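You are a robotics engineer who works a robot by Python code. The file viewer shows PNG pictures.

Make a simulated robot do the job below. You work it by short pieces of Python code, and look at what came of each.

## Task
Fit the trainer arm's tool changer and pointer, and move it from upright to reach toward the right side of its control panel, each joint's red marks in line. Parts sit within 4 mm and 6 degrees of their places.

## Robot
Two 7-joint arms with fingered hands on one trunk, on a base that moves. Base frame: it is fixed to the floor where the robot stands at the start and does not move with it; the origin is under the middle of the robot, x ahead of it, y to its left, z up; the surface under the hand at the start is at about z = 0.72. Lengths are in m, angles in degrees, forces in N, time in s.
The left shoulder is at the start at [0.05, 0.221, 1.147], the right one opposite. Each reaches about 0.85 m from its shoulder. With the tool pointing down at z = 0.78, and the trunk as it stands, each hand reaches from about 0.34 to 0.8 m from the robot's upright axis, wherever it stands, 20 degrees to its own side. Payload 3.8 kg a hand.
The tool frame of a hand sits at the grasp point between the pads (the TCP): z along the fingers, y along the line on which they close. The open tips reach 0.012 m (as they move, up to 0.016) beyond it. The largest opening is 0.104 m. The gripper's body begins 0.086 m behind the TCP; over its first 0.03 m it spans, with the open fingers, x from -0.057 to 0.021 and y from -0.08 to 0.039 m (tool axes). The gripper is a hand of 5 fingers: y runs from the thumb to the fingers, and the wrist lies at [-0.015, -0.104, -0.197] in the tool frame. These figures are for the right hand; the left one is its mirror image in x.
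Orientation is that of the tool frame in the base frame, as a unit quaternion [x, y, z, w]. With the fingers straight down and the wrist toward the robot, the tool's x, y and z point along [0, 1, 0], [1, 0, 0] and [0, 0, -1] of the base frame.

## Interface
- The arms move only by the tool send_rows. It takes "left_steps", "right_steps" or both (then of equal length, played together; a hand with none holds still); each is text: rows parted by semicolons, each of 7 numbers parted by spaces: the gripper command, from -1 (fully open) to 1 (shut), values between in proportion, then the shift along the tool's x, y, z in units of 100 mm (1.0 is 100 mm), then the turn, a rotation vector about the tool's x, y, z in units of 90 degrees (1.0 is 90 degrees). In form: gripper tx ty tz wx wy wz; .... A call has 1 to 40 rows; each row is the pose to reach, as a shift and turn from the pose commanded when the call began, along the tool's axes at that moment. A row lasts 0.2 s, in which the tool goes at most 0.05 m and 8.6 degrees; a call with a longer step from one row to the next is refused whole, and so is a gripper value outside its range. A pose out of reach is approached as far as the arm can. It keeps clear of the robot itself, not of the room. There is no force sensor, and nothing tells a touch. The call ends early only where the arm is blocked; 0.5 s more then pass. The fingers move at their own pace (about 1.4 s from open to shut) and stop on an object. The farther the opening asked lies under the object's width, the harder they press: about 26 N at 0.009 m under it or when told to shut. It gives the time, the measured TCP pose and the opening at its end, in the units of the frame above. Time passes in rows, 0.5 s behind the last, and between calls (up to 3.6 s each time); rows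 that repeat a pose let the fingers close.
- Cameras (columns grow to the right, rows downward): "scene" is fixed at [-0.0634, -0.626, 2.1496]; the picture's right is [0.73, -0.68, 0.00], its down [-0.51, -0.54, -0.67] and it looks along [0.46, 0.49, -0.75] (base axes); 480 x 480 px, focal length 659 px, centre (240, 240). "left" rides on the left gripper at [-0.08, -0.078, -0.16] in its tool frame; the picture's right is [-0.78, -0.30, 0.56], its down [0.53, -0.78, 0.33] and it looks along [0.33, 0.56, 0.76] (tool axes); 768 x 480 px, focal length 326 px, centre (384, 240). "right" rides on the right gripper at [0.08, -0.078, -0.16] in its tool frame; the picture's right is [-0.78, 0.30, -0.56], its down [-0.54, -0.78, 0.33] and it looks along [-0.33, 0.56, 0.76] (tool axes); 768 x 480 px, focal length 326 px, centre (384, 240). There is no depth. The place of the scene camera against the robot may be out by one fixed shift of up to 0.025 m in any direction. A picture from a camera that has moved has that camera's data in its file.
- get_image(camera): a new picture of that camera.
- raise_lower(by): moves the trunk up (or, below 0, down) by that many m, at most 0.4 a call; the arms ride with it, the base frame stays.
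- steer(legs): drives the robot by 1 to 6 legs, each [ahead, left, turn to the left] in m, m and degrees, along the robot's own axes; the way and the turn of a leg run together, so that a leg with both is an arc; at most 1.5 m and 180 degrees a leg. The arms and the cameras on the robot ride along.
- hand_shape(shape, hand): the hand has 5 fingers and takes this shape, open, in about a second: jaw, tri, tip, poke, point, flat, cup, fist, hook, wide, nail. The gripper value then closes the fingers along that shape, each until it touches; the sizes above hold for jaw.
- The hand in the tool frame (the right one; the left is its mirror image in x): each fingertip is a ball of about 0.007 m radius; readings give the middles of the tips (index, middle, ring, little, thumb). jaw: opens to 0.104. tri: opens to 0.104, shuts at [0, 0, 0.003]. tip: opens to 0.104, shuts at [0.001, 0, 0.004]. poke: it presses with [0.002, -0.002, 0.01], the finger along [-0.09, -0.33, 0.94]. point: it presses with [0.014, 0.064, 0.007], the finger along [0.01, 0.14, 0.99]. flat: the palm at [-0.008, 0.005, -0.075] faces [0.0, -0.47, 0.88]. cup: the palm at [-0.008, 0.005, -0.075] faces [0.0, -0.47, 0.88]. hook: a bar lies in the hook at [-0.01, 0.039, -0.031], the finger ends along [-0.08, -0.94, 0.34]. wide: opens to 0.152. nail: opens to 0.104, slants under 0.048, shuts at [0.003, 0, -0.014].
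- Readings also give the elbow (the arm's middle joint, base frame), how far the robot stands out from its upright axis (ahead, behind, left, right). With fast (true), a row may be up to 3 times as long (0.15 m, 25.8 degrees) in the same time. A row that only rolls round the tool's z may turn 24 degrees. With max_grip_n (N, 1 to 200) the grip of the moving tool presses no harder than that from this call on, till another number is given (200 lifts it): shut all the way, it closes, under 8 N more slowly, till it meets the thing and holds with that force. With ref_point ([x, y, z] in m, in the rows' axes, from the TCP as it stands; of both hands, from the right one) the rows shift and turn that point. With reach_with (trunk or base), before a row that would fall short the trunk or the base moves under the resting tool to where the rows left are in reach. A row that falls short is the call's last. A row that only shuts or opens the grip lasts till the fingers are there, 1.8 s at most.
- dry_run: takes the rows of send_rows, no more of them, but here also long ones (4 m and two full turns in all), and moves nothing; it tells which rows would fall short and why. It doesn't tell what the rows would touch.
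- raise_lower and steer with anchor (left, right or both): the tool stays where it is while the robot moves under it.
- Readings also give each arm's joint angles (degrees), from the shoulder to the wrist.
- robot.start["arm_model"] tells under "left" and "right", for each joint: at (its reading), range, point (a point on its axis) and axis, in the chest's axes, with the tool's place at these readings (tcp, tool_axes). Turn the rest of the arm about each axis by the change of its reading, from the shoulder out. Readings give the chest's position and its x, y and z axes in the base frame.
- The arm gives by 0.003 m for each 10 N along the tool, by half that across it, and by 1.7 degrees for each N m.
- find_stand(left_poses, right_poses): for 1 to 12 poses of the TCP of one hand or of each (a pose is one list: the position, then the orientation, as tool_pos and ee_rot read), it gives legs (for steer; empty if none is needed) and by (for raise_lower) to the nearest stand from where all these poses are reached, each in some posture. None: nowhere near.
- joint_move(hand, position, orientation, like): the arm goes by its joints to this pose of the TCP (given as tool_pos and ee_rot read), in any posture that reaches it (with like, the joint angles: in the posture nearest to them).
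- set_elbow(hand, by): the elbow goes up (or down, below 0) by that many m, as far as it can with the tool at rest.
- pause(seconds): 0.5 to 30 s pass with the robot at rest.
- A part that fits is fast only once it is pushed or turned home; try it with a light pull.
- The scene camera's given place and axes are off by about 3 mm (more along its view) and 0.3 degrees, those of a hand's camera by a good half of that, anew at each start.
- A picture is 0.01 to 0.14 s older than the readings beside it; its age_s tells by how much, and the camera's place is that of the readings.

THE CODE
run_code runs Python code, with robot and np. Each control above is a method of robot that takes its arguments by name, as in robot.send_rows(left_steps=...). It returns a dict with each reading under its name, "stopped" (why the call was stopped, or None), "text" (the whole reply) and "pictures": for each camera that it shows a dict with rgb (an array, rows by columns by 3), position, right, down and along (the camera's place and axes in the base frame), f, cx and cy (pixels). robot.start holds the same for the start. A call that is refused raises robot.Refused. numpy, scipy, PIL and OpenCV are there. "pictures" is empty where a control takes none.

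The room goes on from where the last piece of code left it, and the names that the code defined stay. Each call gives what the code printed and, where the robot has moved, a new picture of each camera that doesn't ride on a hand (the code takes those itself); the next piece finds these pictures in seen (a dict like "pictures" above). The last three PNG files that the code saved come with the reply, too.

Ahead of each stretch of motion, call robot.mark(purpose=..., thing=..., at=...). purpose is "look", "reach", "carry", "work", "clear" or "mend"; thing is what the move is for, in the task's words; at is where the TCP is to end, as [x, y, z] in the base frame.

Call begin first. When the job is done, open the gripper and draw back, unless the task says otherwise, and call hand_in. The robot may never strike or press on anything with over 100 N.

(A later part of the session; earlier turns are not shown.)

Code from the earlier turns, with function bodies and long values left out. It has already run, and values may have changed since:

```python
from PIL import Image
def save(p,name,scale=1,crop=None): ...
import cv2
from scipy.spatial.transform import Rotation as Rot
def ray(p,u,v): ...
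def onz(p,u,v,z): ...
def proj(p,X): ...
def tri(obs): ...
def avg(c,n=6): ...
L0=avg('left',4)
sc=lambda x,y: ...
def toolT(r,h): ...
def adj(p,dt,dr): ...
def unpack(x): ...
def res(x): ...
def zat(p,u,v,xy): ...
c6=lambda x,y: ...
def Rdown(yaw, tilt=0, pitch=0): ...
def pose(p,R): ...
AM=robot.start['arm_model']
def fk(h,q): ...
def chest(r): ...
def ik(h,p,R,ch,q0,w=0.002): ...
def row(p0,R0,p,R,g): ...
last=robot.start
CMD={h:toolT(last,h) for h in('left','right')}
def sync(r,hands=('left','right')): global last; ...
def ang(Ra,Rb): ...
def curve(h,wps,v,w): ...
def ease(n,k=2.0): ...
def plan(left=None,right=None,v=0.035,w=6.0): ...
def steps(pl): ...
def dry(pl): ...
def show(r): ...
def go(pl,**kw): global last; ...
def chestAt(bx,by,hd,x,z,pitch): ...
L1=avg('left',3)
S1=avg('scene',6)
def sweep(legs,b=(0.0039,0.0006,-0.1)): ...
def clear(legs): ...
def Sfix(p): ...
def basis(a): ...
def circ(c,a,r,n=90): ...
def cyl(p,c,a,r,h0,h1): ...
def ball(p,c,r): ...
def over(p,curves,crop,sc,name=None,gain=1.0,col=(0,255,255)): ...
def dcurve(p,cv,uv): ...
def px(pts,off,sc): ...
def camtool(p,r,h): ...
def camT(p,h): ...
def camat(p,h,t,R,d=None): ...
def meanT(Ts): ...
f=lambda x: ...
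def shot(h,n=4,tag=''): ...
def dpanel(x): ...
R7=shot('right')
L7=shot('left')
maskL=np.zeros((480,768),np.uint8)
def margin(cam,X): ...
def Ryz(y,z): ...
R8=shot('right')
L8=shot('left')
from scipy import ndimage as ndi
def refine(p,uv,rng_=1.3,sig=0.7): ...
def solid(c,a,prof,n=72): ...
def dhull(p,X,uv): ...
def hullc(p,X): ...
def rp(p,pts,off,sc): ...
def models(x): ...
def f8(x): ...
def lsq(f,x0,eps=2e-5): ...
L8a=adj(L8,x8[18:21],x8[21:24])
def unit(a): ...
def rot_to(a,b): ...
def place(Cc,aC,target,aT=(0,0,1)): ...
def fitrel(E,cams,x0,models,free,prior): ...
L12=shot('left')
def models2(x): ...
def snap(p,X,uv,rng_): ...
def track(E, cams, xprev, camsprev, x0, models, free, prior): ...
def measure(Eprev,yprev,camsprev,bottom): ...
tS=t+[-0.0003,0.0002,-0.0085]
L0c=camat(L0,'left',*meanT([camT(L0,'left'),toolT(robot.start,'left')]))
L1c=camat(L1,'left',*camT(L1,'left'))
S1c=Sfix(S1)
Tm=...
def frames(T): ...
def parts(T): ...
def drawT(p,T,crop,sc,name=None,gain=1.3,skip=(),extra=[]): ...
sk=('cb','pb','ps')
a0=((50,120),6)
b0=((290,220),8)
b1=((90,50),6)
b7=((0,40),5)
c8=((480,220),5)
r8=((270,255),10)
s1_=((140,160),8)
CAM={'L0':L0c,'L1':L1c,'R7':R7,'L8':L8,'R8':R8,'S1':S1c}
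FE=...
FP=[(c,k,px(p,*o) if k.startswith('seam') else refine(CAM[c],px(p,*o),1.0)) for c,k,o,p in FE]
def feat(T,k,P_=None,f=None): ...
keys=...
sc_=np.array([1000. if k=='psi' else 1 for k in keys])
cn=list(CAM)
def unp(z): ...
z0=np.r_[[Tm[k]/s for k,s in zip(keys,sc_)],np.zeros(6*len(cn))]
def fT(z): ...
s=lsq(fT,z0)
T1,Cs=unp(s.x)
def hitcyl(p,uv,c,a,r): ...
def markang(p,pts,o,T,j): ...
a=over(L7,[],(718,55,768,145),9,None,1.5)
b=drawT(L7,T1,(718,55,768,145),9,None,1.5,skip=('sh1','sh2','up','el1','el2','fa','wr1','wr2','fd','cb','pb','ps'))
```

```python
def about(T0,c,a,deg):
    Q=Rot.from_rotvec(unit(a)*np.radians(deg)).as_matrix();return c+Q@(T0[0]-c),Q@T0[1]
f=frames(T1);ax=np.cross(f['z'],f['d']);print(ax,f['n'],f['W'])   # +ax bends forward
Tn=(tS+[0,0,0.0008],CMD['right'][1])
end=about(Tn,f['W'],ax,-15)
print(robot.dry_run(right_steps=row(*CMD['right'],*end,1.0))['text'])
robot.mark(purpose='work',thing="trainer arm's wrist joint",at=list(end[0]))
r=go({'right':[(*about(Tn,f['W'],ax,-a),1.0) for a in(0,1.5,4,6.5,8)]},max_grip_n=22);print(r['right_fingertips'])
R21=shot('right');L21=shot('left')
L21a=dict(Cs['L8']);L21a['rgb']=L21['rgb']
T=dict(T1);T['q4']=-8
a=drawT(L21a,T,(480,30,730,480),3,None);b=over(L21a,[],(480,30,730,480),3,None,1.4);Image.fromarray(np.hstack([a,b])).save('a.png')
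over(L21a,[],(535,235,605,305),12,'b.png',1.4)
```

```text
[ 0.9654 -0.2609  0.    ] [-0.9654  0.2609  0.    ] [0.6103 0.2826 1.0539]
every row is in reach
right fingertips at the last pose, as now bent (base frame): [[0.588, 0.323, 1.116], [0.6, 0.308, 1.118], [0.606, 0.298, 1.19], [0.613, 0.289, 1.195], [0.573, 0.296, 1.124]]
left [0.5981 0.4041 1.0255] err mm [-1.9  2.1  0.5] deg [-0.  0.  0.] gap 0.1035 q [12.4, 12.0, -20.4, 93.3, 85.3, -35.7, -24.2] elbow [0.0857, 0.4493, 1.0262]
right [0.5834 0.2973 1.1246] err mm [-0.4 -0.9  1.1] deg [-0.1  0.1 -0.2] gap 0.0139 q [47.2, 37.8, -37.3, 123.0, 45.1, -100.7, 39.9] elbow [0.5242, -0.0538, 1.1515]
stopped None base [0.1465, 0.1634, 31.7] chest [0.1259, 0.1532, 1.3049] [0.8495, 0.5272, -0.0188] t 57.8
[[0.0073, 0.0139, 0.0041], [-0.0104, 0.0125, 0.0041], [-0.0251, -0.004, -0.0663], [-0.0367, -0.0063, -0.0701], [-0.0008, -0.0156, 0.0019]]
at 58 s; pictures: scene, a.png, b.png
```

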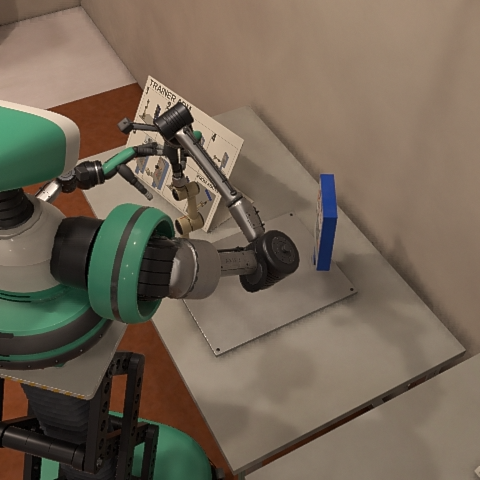

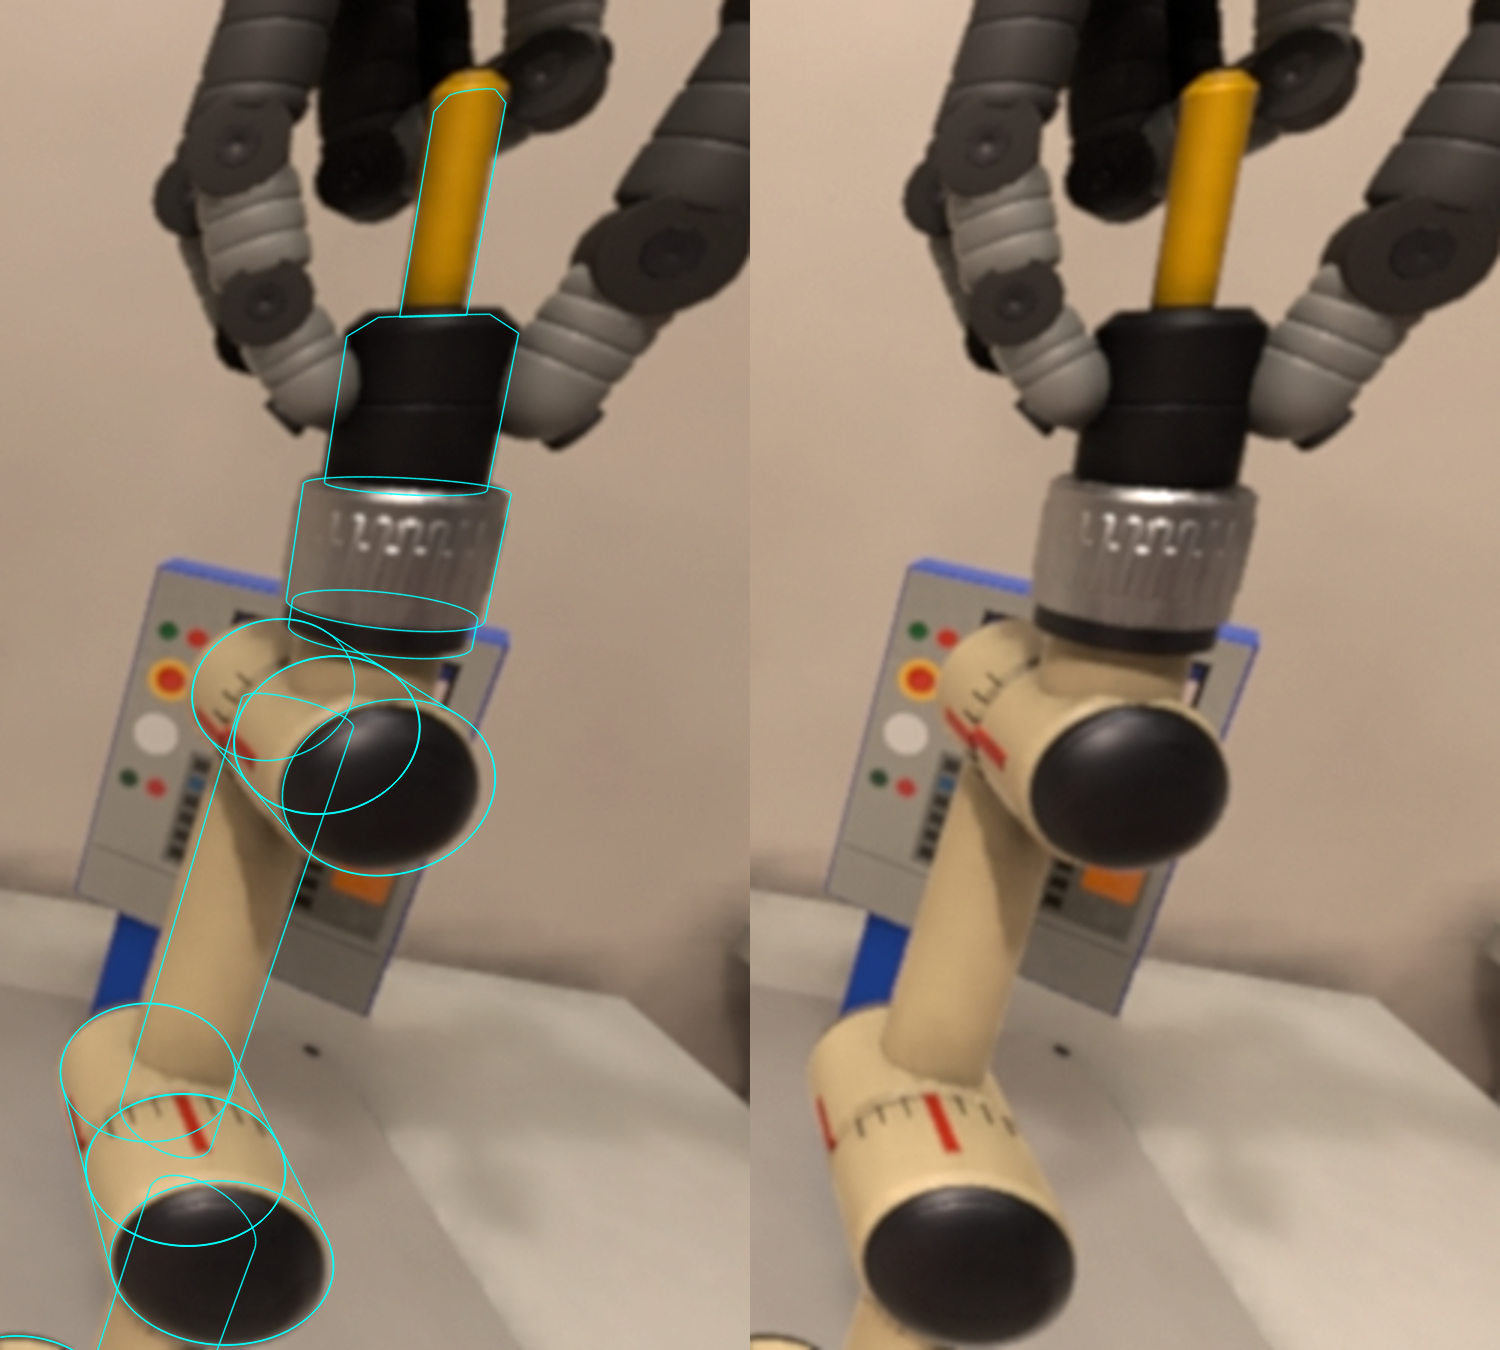

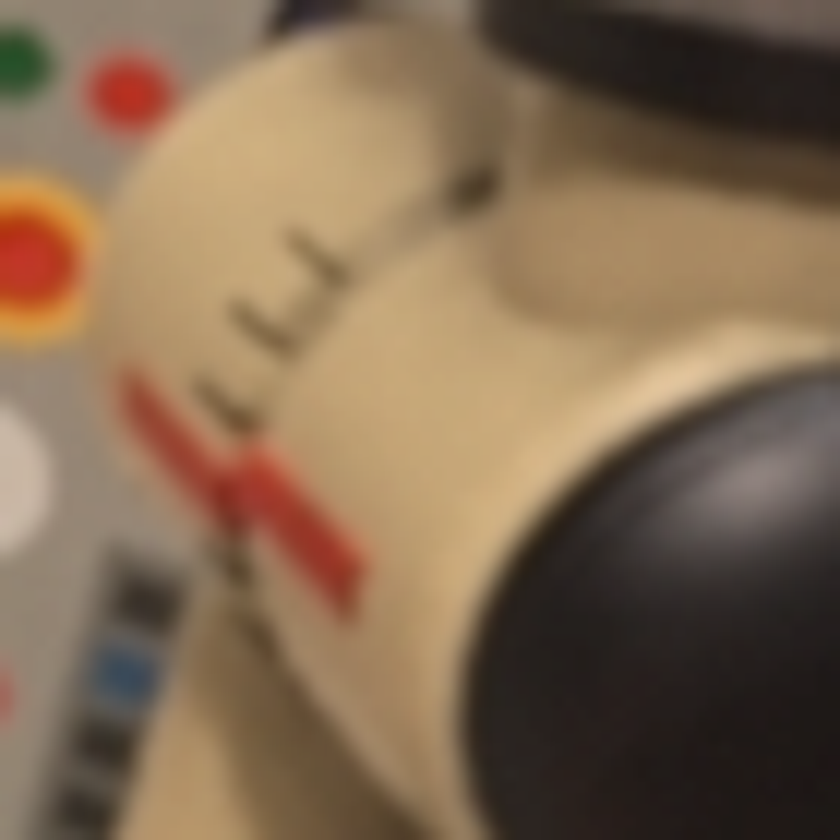

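```python
def unroll(p,T,j,a0,a1,h0,h1,da=0.5,dh=0.0002):
    f=frames(T);A=np.radians(np.arange(a0,a1,da));Hh=np.arange(h0,h1,dh)
    if j=='B': c=f['B'];axv=f['z'];e1_=np.array([1.,0,0]);e2_=np.array([0,1.,0]);r=T['rb']
    else: c=f[j];axv=f['n'];e1_=f['z'];e2_=f['d'];r=T[{'S':'rs1','E':'re','W':'rw'}[j]]
    X=c+Hh[:,None,None]*axv+r*(np.cos(A)[None,:,None]*e1_+np.sin(A)[None,:,None]*e2_)
    uv=proj(p,X);im=p['rgb'].astype(float)
    return np.stack([ndi.map_coordinates(im[...,c],[uv[...,1]-0.5,uv[...,0]-0.5],order=3,mode='nearest') for c in range(3)],-1),np.degrees(A),Hh
def redang(U,A,Hh,h0,h1):
    s=U[(Hh>h0)&(Hh<h1)];red=np.clip((s[...,0]-s[...,1])/(s.sum(-1)+10)-0.12,0,None)
    ang_=[(rw@A)/rw.sum() for rw in red if rw.sum()>0.3];hs=[h for h,rw in zip(Hh[(Hh>h0)&(Hh<h1)],red) if rw.sum()>0.3]
    if len(hs)<3: return None
    return np.array(hs),np.array(ang_)
def gap(p,T,j,a0,a1,name=None):
    seam={'W':T['w1'],'E':T['e1'],'S':T['s1'],'B':0.0245}[j]
    U,A,Hh=unroll(p,T,j,a0,a1,seam-0.02,seam+0.02)
    lo=redang(U,A,Hh,seam-0.014,seam-0.0025);hi=redang(U,A,Hh,seam+0.0025,seam+(0.014 if j!='B' else 0.008))
    im=cv2.resize(np.clip(U*1.4,0,255).astype(np.uint8),None,fx=3,fy=3,interpolation=cv2.INTER_CUBIC)
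    if name: Image.fromarray(im).save(name)
    if lo is None or hi is None: print(j,'marks',lo and lo[1].mean(),hi and hi[1].mean());return im
    sl=(np.polyfit(*lo,1)[0]+np.polyfit(*hi,1)[0])/2
    print(j,'inner/lower %.1f outer/upper %.1f  gap %.1f ; slope-corrected %.1f'%(lo[1].mean(),hi[1].mean(),hi[1].mean()-lo[1].mean(),hi[1].mean()-lo[1].mean()-sl*(hi[0].mean()-lo[0].mean())))
    return im
a=gap(Cs['L8'],T1,'W',-135,-45);b=gap(L21a,T1,'W',-135,-45)
robot.mark(purpose='work',thing="trainer arm's wrist joint",at=list(end[0]))
Image.fromarray(np.hstack([a,b])).save('a.png')
```

```text
W inner/lower -107.1 outer/upper -91.8  gap 15.3 ; slope-corrected 14.3
W inner/lower -112.0 outer/upper -103.0  gap 9.1 ; slope-corrected -3.6
at 58 s; pictures: a.png
```

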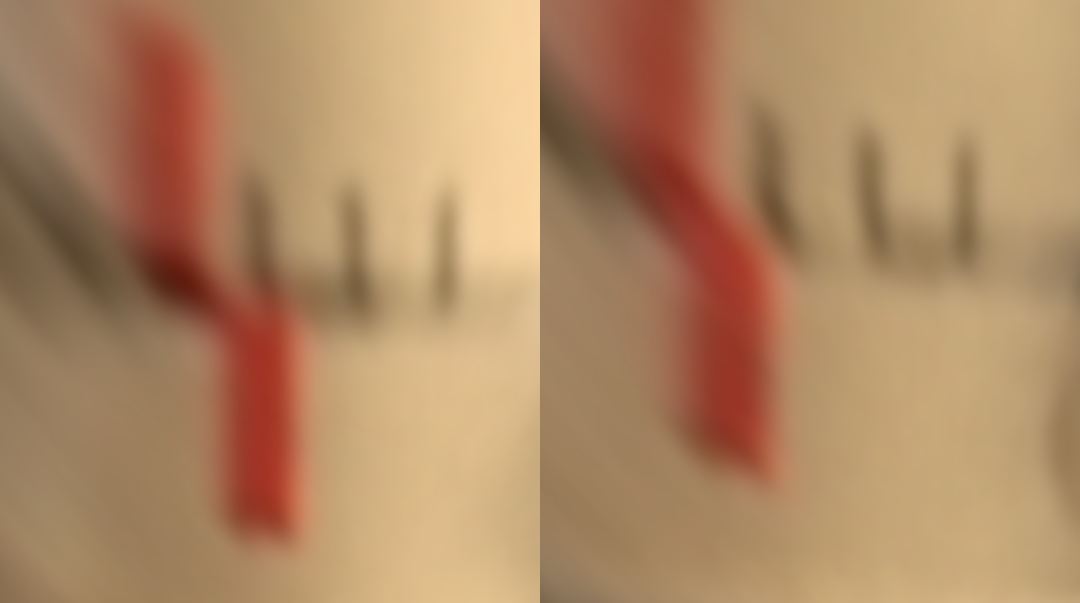

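```python
def cyls(T):
    out={}
    for k,(c,a,pr) in parts(T).items():
        out[k]=(c,a,pr[0][0],pr[1][0],pr[0][1])
    f=frames(T);n=f['n']
    out['neck']=(f['F'],f['u3'],-0.03,-0.005,0.011);out['tur']=(f['B'],f['z'],0.02,0.07,0.026)
    return out
def blocked(o,X,CY,own):
    D=X-o;L=np.linalg.norm(D,axis=1);d=D/L[:,None];bl=np.zeros(len(X),bool)
    ts=L[:,None]-np.r_[0,np.linspace(0.002,0.3,100)][None,:];P_=o+d[:,None,:]*ts[...,None]
    for k,(c,a,h0,h1,r) in CY.items():
        if k in own: continue
        Y=P_-c;h=Y@a;rr=np.linalg.norm(Y-h[...,None]*a,axis=-1)
        bl|=((h>h0-0.001)&(h<h1+0.001)&(rr<r+0.0012)).any(1)
    return bl
CAPOWN={'capS1':'sh1','capS2':'sh2','capE1':'el1','capE2':'el2','capW1':'wr1','capW2':'wr2'}
SIDE=['sh1','sh2','up','el1','el2','fa','wr1','wr2','cb','pb','ps']
def sidepts(p,cy,fr):
    c,a,h0,h1,r=cy;v=p['position']-c;v=v-a*(v@a);D=np.linalg.norm(v);v/=D;w=np.cross(a,v);cs=min(r/D,1);sn=np.sqrt(1-cs*cs)
    return np.array([c+a*(h0+(h1-h0)*t)+r*(cs*v+s*sn*w) for t,s in fr])
def samples(p,T,mask=None,only=None):
    CY=cyls(T);f=frames(T);out=[]
    def keep(X,own):
        z=(X-p['position'])@p['along'];uv=proj(p,X);H_,W_=p['rgb'].shape[:2]
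        ok=(z>0.03)&(uv[:,0]>6)&(uv[:,0]<W_-6)&(uv[:,1]>6)&(uv[:,1]<H_-6)&~blocked(p['position'],X,CY,own)
        if mask is not None: ok&=~mask[np.clip(uv[:,1].astype(int),0,H_-1),np.clip(uv[:,0].astype(int),0,W_-1)]
        return ok,uv
    for k in SIDE:
        if only and k not in only: continue
        L=CY[k][3]-CY[k][2];n=max(2,int(L/0.007));fr=[(t,s) for t in (np.arange(n)+0.5)/n*0.8+0.1 for s in(1,-1)]
        own={k}|({k[:2]+'1',k[:2]+'2'} if k[2:] in('1','2') else set())
        ok,uv=keep(sidepts(p,CY[k],fr),own)
        if ok.any(): out.append((k,uv[ok]))
    for k,o in list(CAPOWN.items())+[('foot','foot')]:
        if only and k not in only: continue
        X=feat(T,k)
        if ((X-p['position'])@p['along']).min()<0.03: continue
        if k!='foot' and (p['position']-X.mean(0))@f['n']*(1 if k[4]=='2' else -1)<0.1*np.linalg.norm(p['position']-X.mean(0)): continue
        Xh=hullc(p,X)[:-1:3];ok,uv=keep(Xh,{o})
        if ok.any(): out.append((k,uv[ok]))
    return out
def handmask(h,extra=()):
    m=maskL.copy() if h=='left' else maskL[:,::-1].copy() if h=='right' else np.zeros((480,480),np.uint8)
    for poly in extra: cv2.fillPoly(m,[np.array(poly,np.int32)],1)
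    return cv2.dilate(m,np.ones((9,9),np.uint8))>0
JK=['psi','q2','q3','q4']
def fitq(views,T0,sig=(1,1,1,3),rgs=(4,3,2,1.3),csig=(0.0015,0.003)):
    z=np.r_[[T0[k]/1000 for k in JK],np.zeros(6*len(views))];z0=z.copy()
    def unp(z):
        T=dict(T0);T.update({k:v*1000 for k,v in zip(JK,z)});return T,[adj(v[0],z[4+6*i:7+6*i],z[7+6*i:10+6*i]) for i,v in enumerate(views)]
    for rg in rgs:
        T,Cs_=unp(z);obs=[]
        for i,(cam,v) in enumerate(zip(Cs_,views)):
            for k,uv in samples(cam,T,v[1],v[2] if len(v)>2 else None):
                try: obs.append((i,k,snap(cam,feat(T,k),uv,rg)))
                except Exception as e: pass
        def f(z):
            T,Cs_=unp(z);P_=parts(T);fr=frames(T);ca={};o=[]
            for i,k,uv in obs:
                if k not in ca: ca[k]=feat(T,k,P_,fr)
                o.append(dhull(Cs_[i],ca[k],uv)/0.5)
            return np.concatenate(o+[(z[:4]-z0[:4])*1000/np.array(sig),z[4:]/np.tile(np.r_[[csig[0]]*3,[csig[1]]*3],len(views))])
        s=lsq(f,z);z=s.x
    T,Cs_=unp(z);print({k:round(float(T[k]),1) for k in JK},'sd',np.round(s.sd[:4]*1000,1),'n',sum(len(o[2]) for o in obs),'rms %.2f'%np.sqrt(np.mean(s.fun**2)),'cam',np.round(z[4:].reshape(-1,6)*1000,1))
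    return T,Cs_,obs
T=dict(T1);T['q4']=-7
mk=handmask('left',[[(520,20),(630,20),(620,120),(600,180),(540,180)],[(650,20),(767,20),(767,190),(645,190)]])
T21,(L21b,),ob=fitq([(L21a,mk)],T,sig=(0.3,0.3,0.5,3))
a=gap(L21b,T21,'W',-135,-45,'b.png')
def drawO(p,T,ob,i,crop,sc,name,gain=1.3):
    im=drawT(p,T,crop,sc,None,gain)
    for j,k,uv in ob:
        if j==i:
            for u in uv: cv2.circle(im,tuple(np.round((u-crop[:2])*sc-0.5).astype(int)),2,(255,0,255),-1)
    if name: Image.fromarray(im).save(name)
    return im
drawO(L21b,T21,ob,0,(480,30,730,480),3,'a.png');
```

```text
{'psi': -105.0, 'q2': -0.3, 'q3': -0.5, 'q4': -6.5} sd [0.2 0.3 0.3 0.1] n 81 rms 0.91 cam [[ 2.  -1.   0.3  2.   5.9 -0.2]]
W inner/lower -108.8 outer/upper -98.5  gap 10.3 ; slope-corrected 8.9
at 58 s; pictures: b.png, a.png
```

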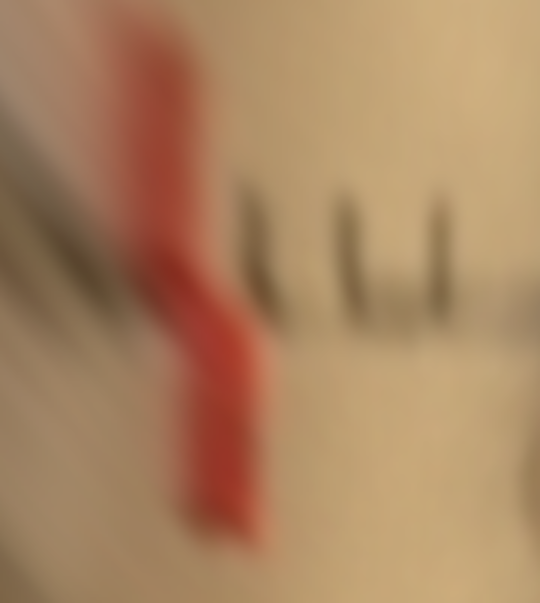

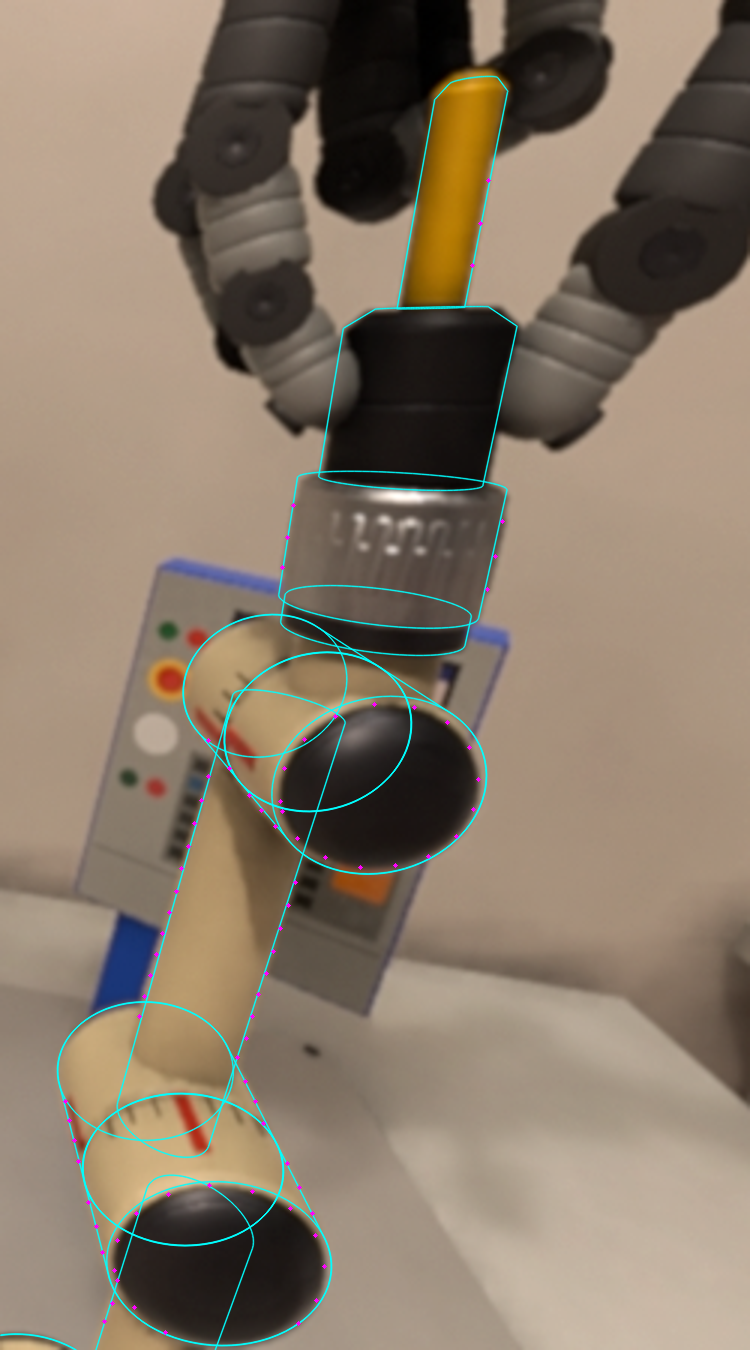

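```python
r=go({'right':[(*about(Tn,f['W'],ax,-a),1.0) for a in(9.5,12,14.5,16,16.5)]})
R22=shot('right');L22=shot('left')
L22a=dict(L21b);L22a['rgb']=L22['rgb']
T=dict(T21);T['q4']=-15
mk=handmask('left',[[(480,20),(590,20),(585,120),(580,190),(500,190)],[(630,20),(767,20),(767,190),(615,190)]])
T22,(L22b,),ob=fitq([(L22a,mk)],T,sig=(0.3,0.3,0.5,3))
a=gap(L22b,T22,'W',-135,-45,'b.png')
drawO(L22b,T22,ob,0,(480,30,730,480),2,'a.png');over(L22a,[],(535,235,605,305),12,'c.png',1.4);
```

```text
left [0.5983 0.4041 1.0253] err mm [-1.7  2.1  0.3] deg [-0.  0.  0.] gap 0.1035 q [12.4, 12.0, -20.4, 93.3, 85.4, -35.7, -24.3] elbow [0.0857, 0.4493, 1.0262]
right [0.5866 0.3079 1.1227] err mm [ 0.1 -0.1  1.2] deg [ 0.  -0.1 -0. ] gap 0.0139 q [56.8, 34.8, -45.8, 114.8, 48.9, -105.3, 40.4] elbow [0.5409, -0.0248, 1.1801]
stopped None base [0.1465, 0.1634, 31.7] chest [0.1261, 0.1533, 1.3052] [0.8495, 0.5273, -0.0189] t 59.1
{'psi': -105.0, 'q2': -0.4, 'q3': -0.6, 'q4': -15.1} sd [0.2 0.2 0.3 0.1] n 82 rms 0.90 cam [[ 0.8 -0.3  0.3  1.   3.4  0.4]]
W inner/lower -108.8 outer/upper -107.2  gap 1.6 ; slope-corrected 0.0
at 59 s; pictures: scene, b.png, a.png, c.png
```

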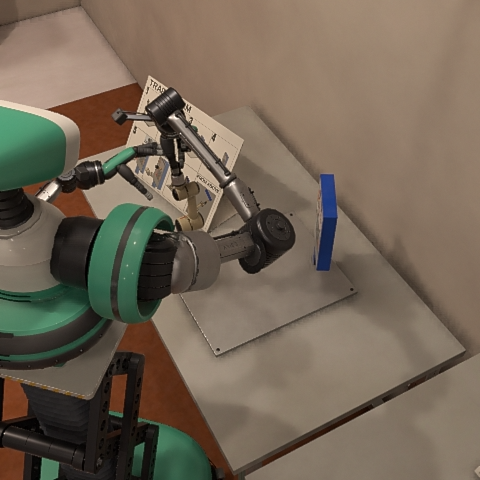

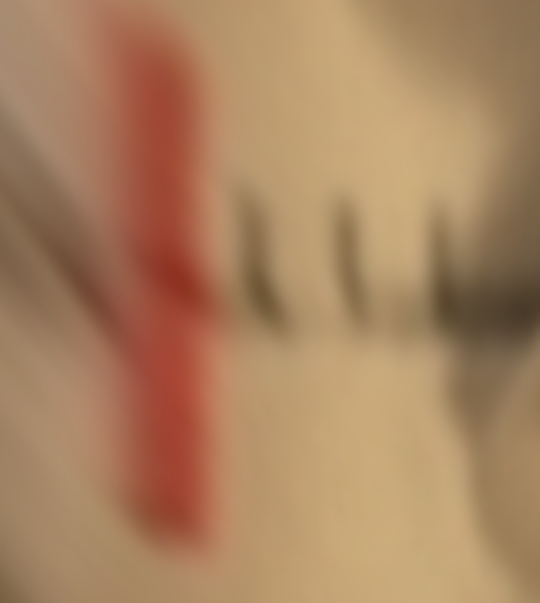

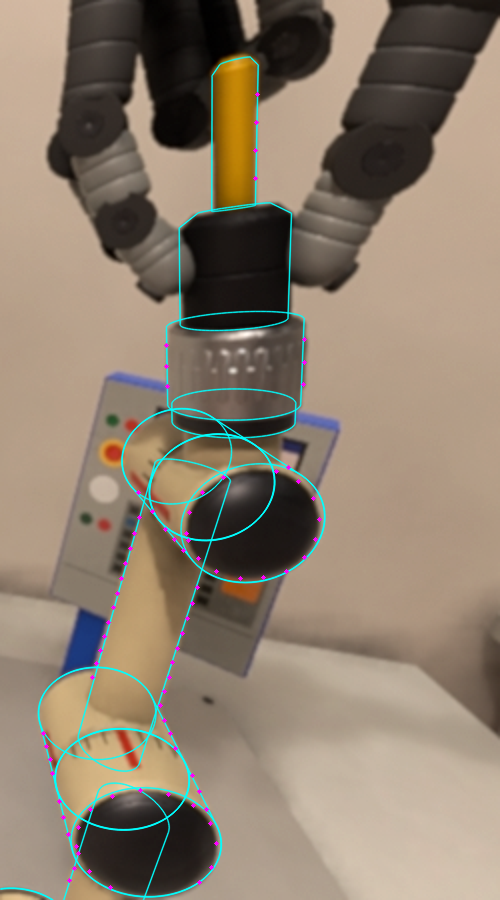

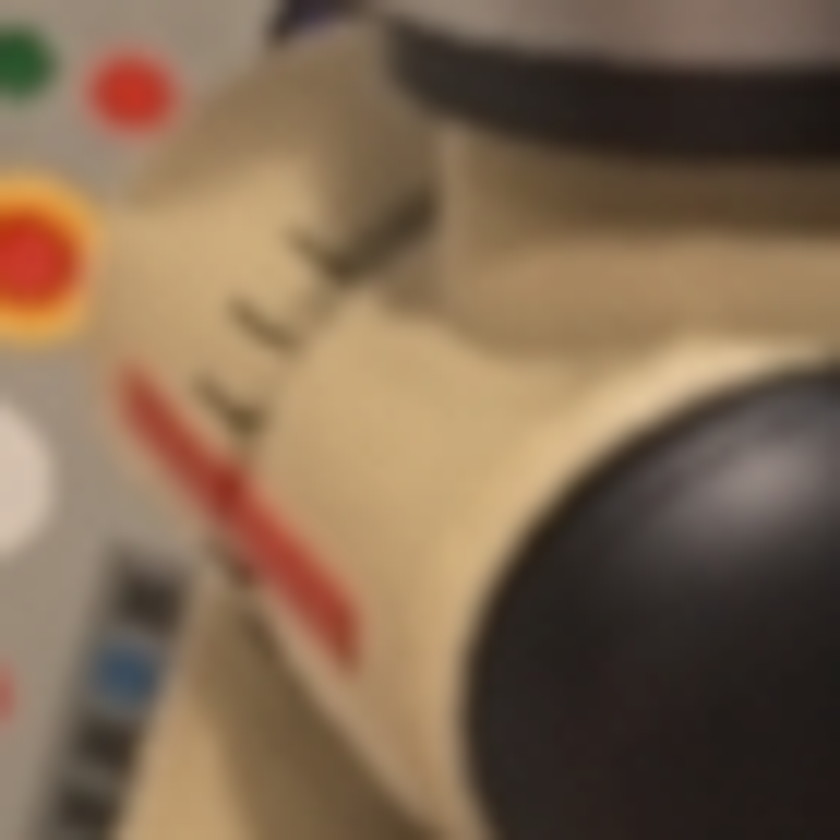

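```python
def seg(a,b,r,n=4): return [(np.array(a)+(np.array(b)-np.array(a))*t,r) for t in np.linspace(0,1,n)]
def handS(h,g,shape='tri'):
    k=g/2;L=[]
    for x in(0.009,-0.009):
        L+=seg((x+0.002,0.022,-0.075),(x,0.028+0.55*k,-0.036),0.009)+seg((x,0.028+0.55*k,-0.036),(x,0.02+0.9*k,-0.012),0.008,3)+seg((x,0.02+0.9*k,-0.012),(x,0.007+k,0.004),0.007,2)
    L+=seg((0.003,-0.03,-0.09),(0.003,-0.035-0.3*k,-0.05),0.015,3)+seg((0.003,-0.035-0.3*k,-0.05),(0,-0.022-0.8*k,-0.016),0.01,3)+seg((0,-0.022-0.8*k,-0.016),(0,-0.008-k,0.003),0.008,2)
    for x,dz in((-0.028,0),(-0.046,-0.008)):
        L+=seg((x,0.022,-0.075+dz),(x,0.028,-0.03+dz),0.009,3)+seg((x,0.028,-0.03+dz),(x,0.003,-0.035+dz),0.008,3)
    for x in(0.005,-0.018,-0.042): L+=seg((x,0.015,-0.085),(x,-0.03,-0.125),0.016,3)
    L+=seg((-0.015,-0.05,-0.13),(-0.015,-0.085,-0.175),0.037,3)+[(np.array([-0.015,-0.104,-0.197]),0.052),(np.array([0.083,-0.082,-0.167]),0.024),(np.array([0.045,-0.09,-0.175]),0.012)]
    P_=np.array([p for p,r in L]);r=np.array([r for p,r in L])
    if h=='left': P_=P_*[-1,1,1]
    return P_,r
def dcyl(X,cy):
    c,a,h0,h1,r=cy;Y=X-c;h=Y@a;rr=np.linalg.norm(Y-h[:,None]*a,axis=1)-r;dh=np.maximum(h0-h,h-h1)
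    return np.where((rr<0)&(dh<0),np.maximum(rr,dh),np.hypot(np.maximum(rr,0),np.maximum(dh,0)))
def cylsC(T):
    CY=cyls(T)
    for k in('sh','el','wr'):
        c,a,h0,h1,r=CY[k+'1'];CY[k+'1']=(c,a,h0-0.005,h1,r);c,a,h0,h1,r=CY[k+'2'];CY[k+'2']=(c,a,h0,h1+0.005,r)
    return CY
def dbox(X):
    Y=X[:,:2]-[0.857,0.0715];a=np.abs(Y@[0.701,0.713])-0.075;b=np.abs(Y@[0.713,-0.701])-0.02;c=X[:,2]-1.02
    D=np.stack([a,b,c],1);return np.linalg.norm(np.maximum(D,0),axis=1)+np.minimum(D.max(1),0)
def clr(h,t,R,g,CY,skip=()):
    P_,r=handS(h,g);X=P_@R.T+t
    d={k:(dcyl(X,cy)-r).min() for k,cy in CY.items() if k not in skip}
    d['panel']=(dbox(X)-r).min();d['table']=(X[:,2]-r-0.733).min()
    k=min(d,key=d.get);return d[k],k
def Tq(psi,q2,q3,q4=-15.1): T=dict(T1);T.update(psi=psi,q2=q2,q3=q3,q4=q4);return T
def faT(T):
    f=frames(T);u=f['u2'];fw=np.cross(f['n'],u)*-1
    fw=f['u'](T['q2']+T['q3']+90)
    return f['E']+T['of']*f['n'],np.array([fw,-f['n'],u]).T    # x forward, y to the arm's left, z along the forearm
def graspL(beta,gam,up,s,h):
    o=np.array([np.cos(np.radians(beta)),np.sin(np.radians(beta)),0]);u=np.array([0,0,1.])
    z=-(o*np.cos(np.radians(gam))+u*np.sin(np.radians(gam)));x=(u-z*(u@z));x=unit(x)*up*(1 if h=='right' else -1)
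    R=np.array([x,np.cross(z,x),z]).T;return np.array([0,0,s])-z*0.002,R
path=[(-105,0,0),(-105,0,20),(-90,0,40),(-70,0,60),(-45,10,75),(-45,30,75)]
CYs=[cylsC(Tq(*p)) for p in path];FA=[faT(Tq(*p)) for p in path]
print(np.linalg.det(FA[0][1]))
cands=[]
for h in('right','left'):
  for up in(1,-1):
    for beta in range(0,360,15):
      for gam in(-45,-30,-15,0,15,30,45):
        best=None
        for s in(0.05,0.06,0.07,0.078):
            tl,Rl=graspL(beta,gam,up,s,h)
            c=min(clr(h,o+Q@tl,Q@Rl,g,CY,('fa',))[0] for (o,Q),CY,g in[(FA[0],CYs[0],0.045),(FA[0],CYs[0],0.02),(FA[4],CYs[4],0.02),(FA[5],CYs[5],0.045)])
            if best is None or c>best[0]: best=(c,s)
        if best[0]>0.004: cands.append((h,up,beta,gam,best[1],best[0]))
print(len(cands))
import collections
print(collections.Counter((c[0],c[1],c[2]) for c in cands))
```

```text
1.0000000000000002
202
Counter({('right', -1, 105): 5, ('right', -1, 180): 5, ('left', -1, 150): 5, ('left', -1, 165): 5, ('right', 1, 105): 4, ('right', -1, 30): 4, ('right', -1, 45): 4, ('right', -1, 60): 4, ('right', -1, 75): 4, ('right', -1, 90): 4, ('right', -1, 120): 4, ('right', -1, 135): 4, ('right', -1, 150): 4, ('right', -1, 165): 4, ('right', -1, 195): 4, ('right', -1, 210): 4, ('left', 1, 180): 4, ('left', 1, 195): 4, ('left', -1, 90): 4, ('left', -1, 105): 4, ('left', -1, 120): 4, ('left', -1, 135): 4, ('left', -1, 180): 4, ('right', 1, 90): 3, ('right', 1, 120): 3, ('right', 1, 135): 3, ('right', 1, 165): 3, ('right', 1, 300): 3, ('right', 1, 315): 3, ('right', 1, 330): 3, ('right', -1, 225): 3, ('left', 1, 30): 3, ('left', 1, 45): 3, ('left', 1, 60): 3, ('left', 1, 210): 3, ('left', 1, 225): 3, ('left', 1, 240): 3, ('left', -1, 195): 3, ('left', -1, 315): 3, ('left', -1, 330): 3, ('right', 1, 150): 2, ('right',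 1, 180): 2, ('right', 1, 195): 2, ('right', 1, 255): 2, ('right', 1, 270): 2, ('right', 1, 285): 2, ('right', -1, 15): 2, ('right', -1, 240): 2, ('right', -1, 255): 2, ('right', -1, 270): 2, ('left', 1, 75): 2, ('left', 1, 90): 2, ('left', 1, 105): 2, ('left', 1, 120): 2, ('left', 1, 135): 2, ('left', 1, 150): 2, ('left', 1, 165): 2, ('left', 1, 255): 2, ('left', 1, 270): 2, ('left', -1, 75): 2, ('left', -1, 210): 2, ('left', -1, 225): 2, ('left', -1, 255): 2, ('left', -1, 270): 2, ('left', -1, 285): 2, ('left', -1, 300): 2, ('right', 1, 210): 1, ('right', 1, 240): 1, ('left', -1, 240): 1})
at 59 s; pictures: none, as the robot has not moved
```

```python
import time
def body(J,t,R,h):
    # clearance of forearm/hand from the chest ring, column and head (rough)
    c=np.array(last['chest position']);P_,r=handS(h,0.02);X=np.vstack([P_@R.T+t,np.linspace(J[3],J[5],6)]);r=np.r_[r,0.05,[0.028]*5]
    ring=dcyl(X,(c+[0.01,0.006,0],np.array([0,0,1.]),-0.25,-0.08,0.19))-r;col=dcyl(X,(c,np.array([0,0,1.]),-0.1,0.3,0.14))-r
    return min(ring.min(),col.min(),(dbox(X)-r).min(),(X[:,2]-r-0.733).min())
def ikfast(h,p,R,ch,q0,it=25):
    c,Rc=ch;pc=Rc.T@(p-c);Rr=Rc.T@R;rg=np.array(AM[h]['range'],float);q=np.array(q0,float);mid=rg.mean(1);half=(rg[:,1]-rg[:,0])/2
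    for i in range(it):
        t,Q,pts,axs=fk(h,q);e=np.r_[(pc-t)*5,Rot.from_matrix(Rr@Q.T).as_rotvec()]
        Jm=np.vstack([np.cross(axs,t-pts).T*5,axs.T]);Jp=Jm.T@np.linalg.inv(Jm@Jm.T+0.002*np.eye(6))
        g=-((q-mid)/half)**5*0.3*(i<it-6)
        dq=Jp@e+(np.eye(7)-Jp@Jm)@g;m=np.abs(dq).max()
        q=np.clip(q+np.degrees(dq*min(1,0.4/(m+1e-9))),rg[:,0]+4,rg[:,1]-4)
    t,Q,pts,_=fk(h,q)
    return q,np.linalg.norm(pc-t)*1000+np.degrees(Rot.from_matrix(Rr@Q.T).magnitude()),pts@Rc.T+c
t0=time.time();good=[]
seeds={'right':[[30,40,-15,110,40,-70,30],[40,50,-30,90,-40,40,120],[30,40,-15,100,60,-40,-60]],'left':[[20,20,-15,100,60,-50,-20],[30,40,-15,110,40,-70,30]]}
for c in cands:
    h=c[0];tl,Rl=graspL(c[2],c[3],c[1],c[4],h)
    Ws=[o+Q@(tl+Rl@[-0.015 if h=='right' else 0.015,-0.104,-0.197]) for o,Q in FA]
    sh=chest(last)[0]+chest(last)[1]@[0.04,0.221 if h=='left' else -0.221,0]
    if max(np.linalg.norm(w-sh) for w in Ws)>0.61: continue
    for q in seeds[h]:
        qs=[];cl=9
        for o,Q in FA:
            q,e,J=ikfast(h,o+Q@tl,Q@Rl,chest(last),q,22 if not qs else 14)
            if e>1.5: break
            qs.append(q);cl=min(cl,body(J,o+Q@tl,Q@Rl,h))
        else:
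            good.append((c,cl,np.array(qs)));break
print(time.time()-t0,len(good))
for c,cl,qs in sorted(good,key=lambda x:-min(x[1],0.05)-x[0][5]*2)[:25]:
    tl,Rl=graspL(c[2],c[3],c[1],c[4],c[0])
    print(c[:5],'hand clr %.3f body %.3f'%(c[5],cl),'turn',round(ang(FA[0][1]@Rl,CMD[c[0]][1])),qs[0].round().astype(int),qs[-1].round().astype(int),'maxstep',np.abs(np.diff(qs,axis=0)).max().round())
```

```text
1.7007825374603271 17
('right', -1, 255, -30, 0.07) hand clr 0.011 body 0.053 turn 119 [ 21  21 -70  86 -88 -90  -2] [  4  40 -51  86 -91 -73 137] maxstep 41.0
('right', -1, 255, -15, 0.05) hand clr 0.009 body 0.055 turn 104 [ 18  20 -68  92 -78 -89   1] [ 10  47 -61  86 -95 -72 153] maxstep 48.0
('right', -1, 270, -30, 0.07) hand clr 0.009 body 0.044 turn 122 [ 19  31 -73  94 -91 -80   6] [ 10  30 -54  69 -98 -87 150] maxstep 42.0
('right', -1, 270, -15, 0.05) hand clr 0.008 body 0.037 turn 108 [ 17  31 -70 101 -80 -77   7] [  15   36  -65   68 -100  -88  163] maxstep 46.0
('right', -1, 240, -15, 0.06) hand clr 0.010 body 0.013 turn 101 [ 20   9 -61  81 -81 -97  -4] [ -1  53 -45  98 -88 -50 143] maxstep 49.0
('right', -1, 240, -30, 0.07) hand clr 0.010 body 0.013 turn 116 [ 22  10 -65  74 -89 -98  -7] [ -4  45 -40  99 -80 -56 121] maxstep 38.0
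('right', -1, 225, -15, 0.06) hand clr 0.014 body -0.019 turn 101 [  24   -2  -55   66  -83 -106   -4] [-18  38 -12 107 -65 -17 103] maxstep 34.0
('right', -1, 225, 0, 0.05) hand clr 0.012 body -0.015 turn 86 [  22   -2  -52   74  -75 -105    1] [-19  29   0 102 -53   9  94] maxstep 45.0
('right', 1, 300, 15, 0.06) hand clr 0.010 body -0.013 turn 141 [ -4 -10 -33  98  91  87 -19] [-12   9  13  83 114 -43  76] maxstep 60.0
('right', -1, 225, -30, 0.07) hand clr 0.009 body -0.017 turn 115 [  26   -1  -59   58  -89 -107   -8] [-12  41 -24 108 -60 -38  91] maxstep 28.0
('right', 1, 300, 0, 0.07) hand clr 0.005 body -0.011 turn 148 [ -4  -8 -33  92  81  87  -2] [  2  53 -48  90  77  34 167] maxstep 65.0
('right', -1, 210, 0, 0.06) hand clr 0.015 body -0.038 turn 88 [  26  -17  -35   58  -88 -108    3] [-10  55 -16 105  28  -7  37] maxstep 55.0
('right', -1, 210, -15, 0.06) hand clr 0.016 body -0.044 turn 102 [  29  -17  -36   44  -94 -110    2] [-14  42 -10 111   0 -24  42] maxstep 46.0
('right', 1, 285, 15, 0.07) hand clr 0.007 body -0.026 turn 153 [  5 -17 -31  86  88 102 -15] [-15  36  -5  92 118 -25  99] maxstep 58.0
('right', 1, 300, 30, 0.05) hand clr 0.006 body -0.026 turn 136 [ -6 -19 -26 102  95  85 -36] [ -7  18   8  75 120 -53  67] maxstep 58.0
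('right', 1, 285, 30, 0.05) hand clr 0.010 body -0.034 turn 148 [   7  -18  -29   89  -81 -105  153] [-10  24   7  85 104 -51  93] maxstep 86.0
('right', -1, 210, 15, 0.06) hand clr 0.004 body -0.042 turn 74 [  23  -16  -33   71  -80 -106    5] [ 18  70 -56  94  41  17  49] maxstep 64.0
at 59 s; pictures: none, as the robot has not moved
```

```python
def drawH(p,h,t,R,g):
    P_,r=handS(h,g);X=P_@R.T+t
    return [ball(p,x,rr)[0] for x,rr in zip(X,r) if (x-p['position'])@p['along']>0.06]
over(L8a,drawH(L8a,'right',*R8['T'],0.019),(540,0,768,200),5,'a.png',2.0)
over(Cs['R8'],drawH(Cs['R8'],'left',*L8['T'],0.1035),(0,80,360,280),4,'b.png',1.5)
S22=Sfix(avg('scene',3))
over(S22,drawH(S22,'right',*R22['T'],0.015),(100,70,230,200),8,'c.png',1.5);
```

```text
at 59 s; pictures: a.png, b.png, c.png
```

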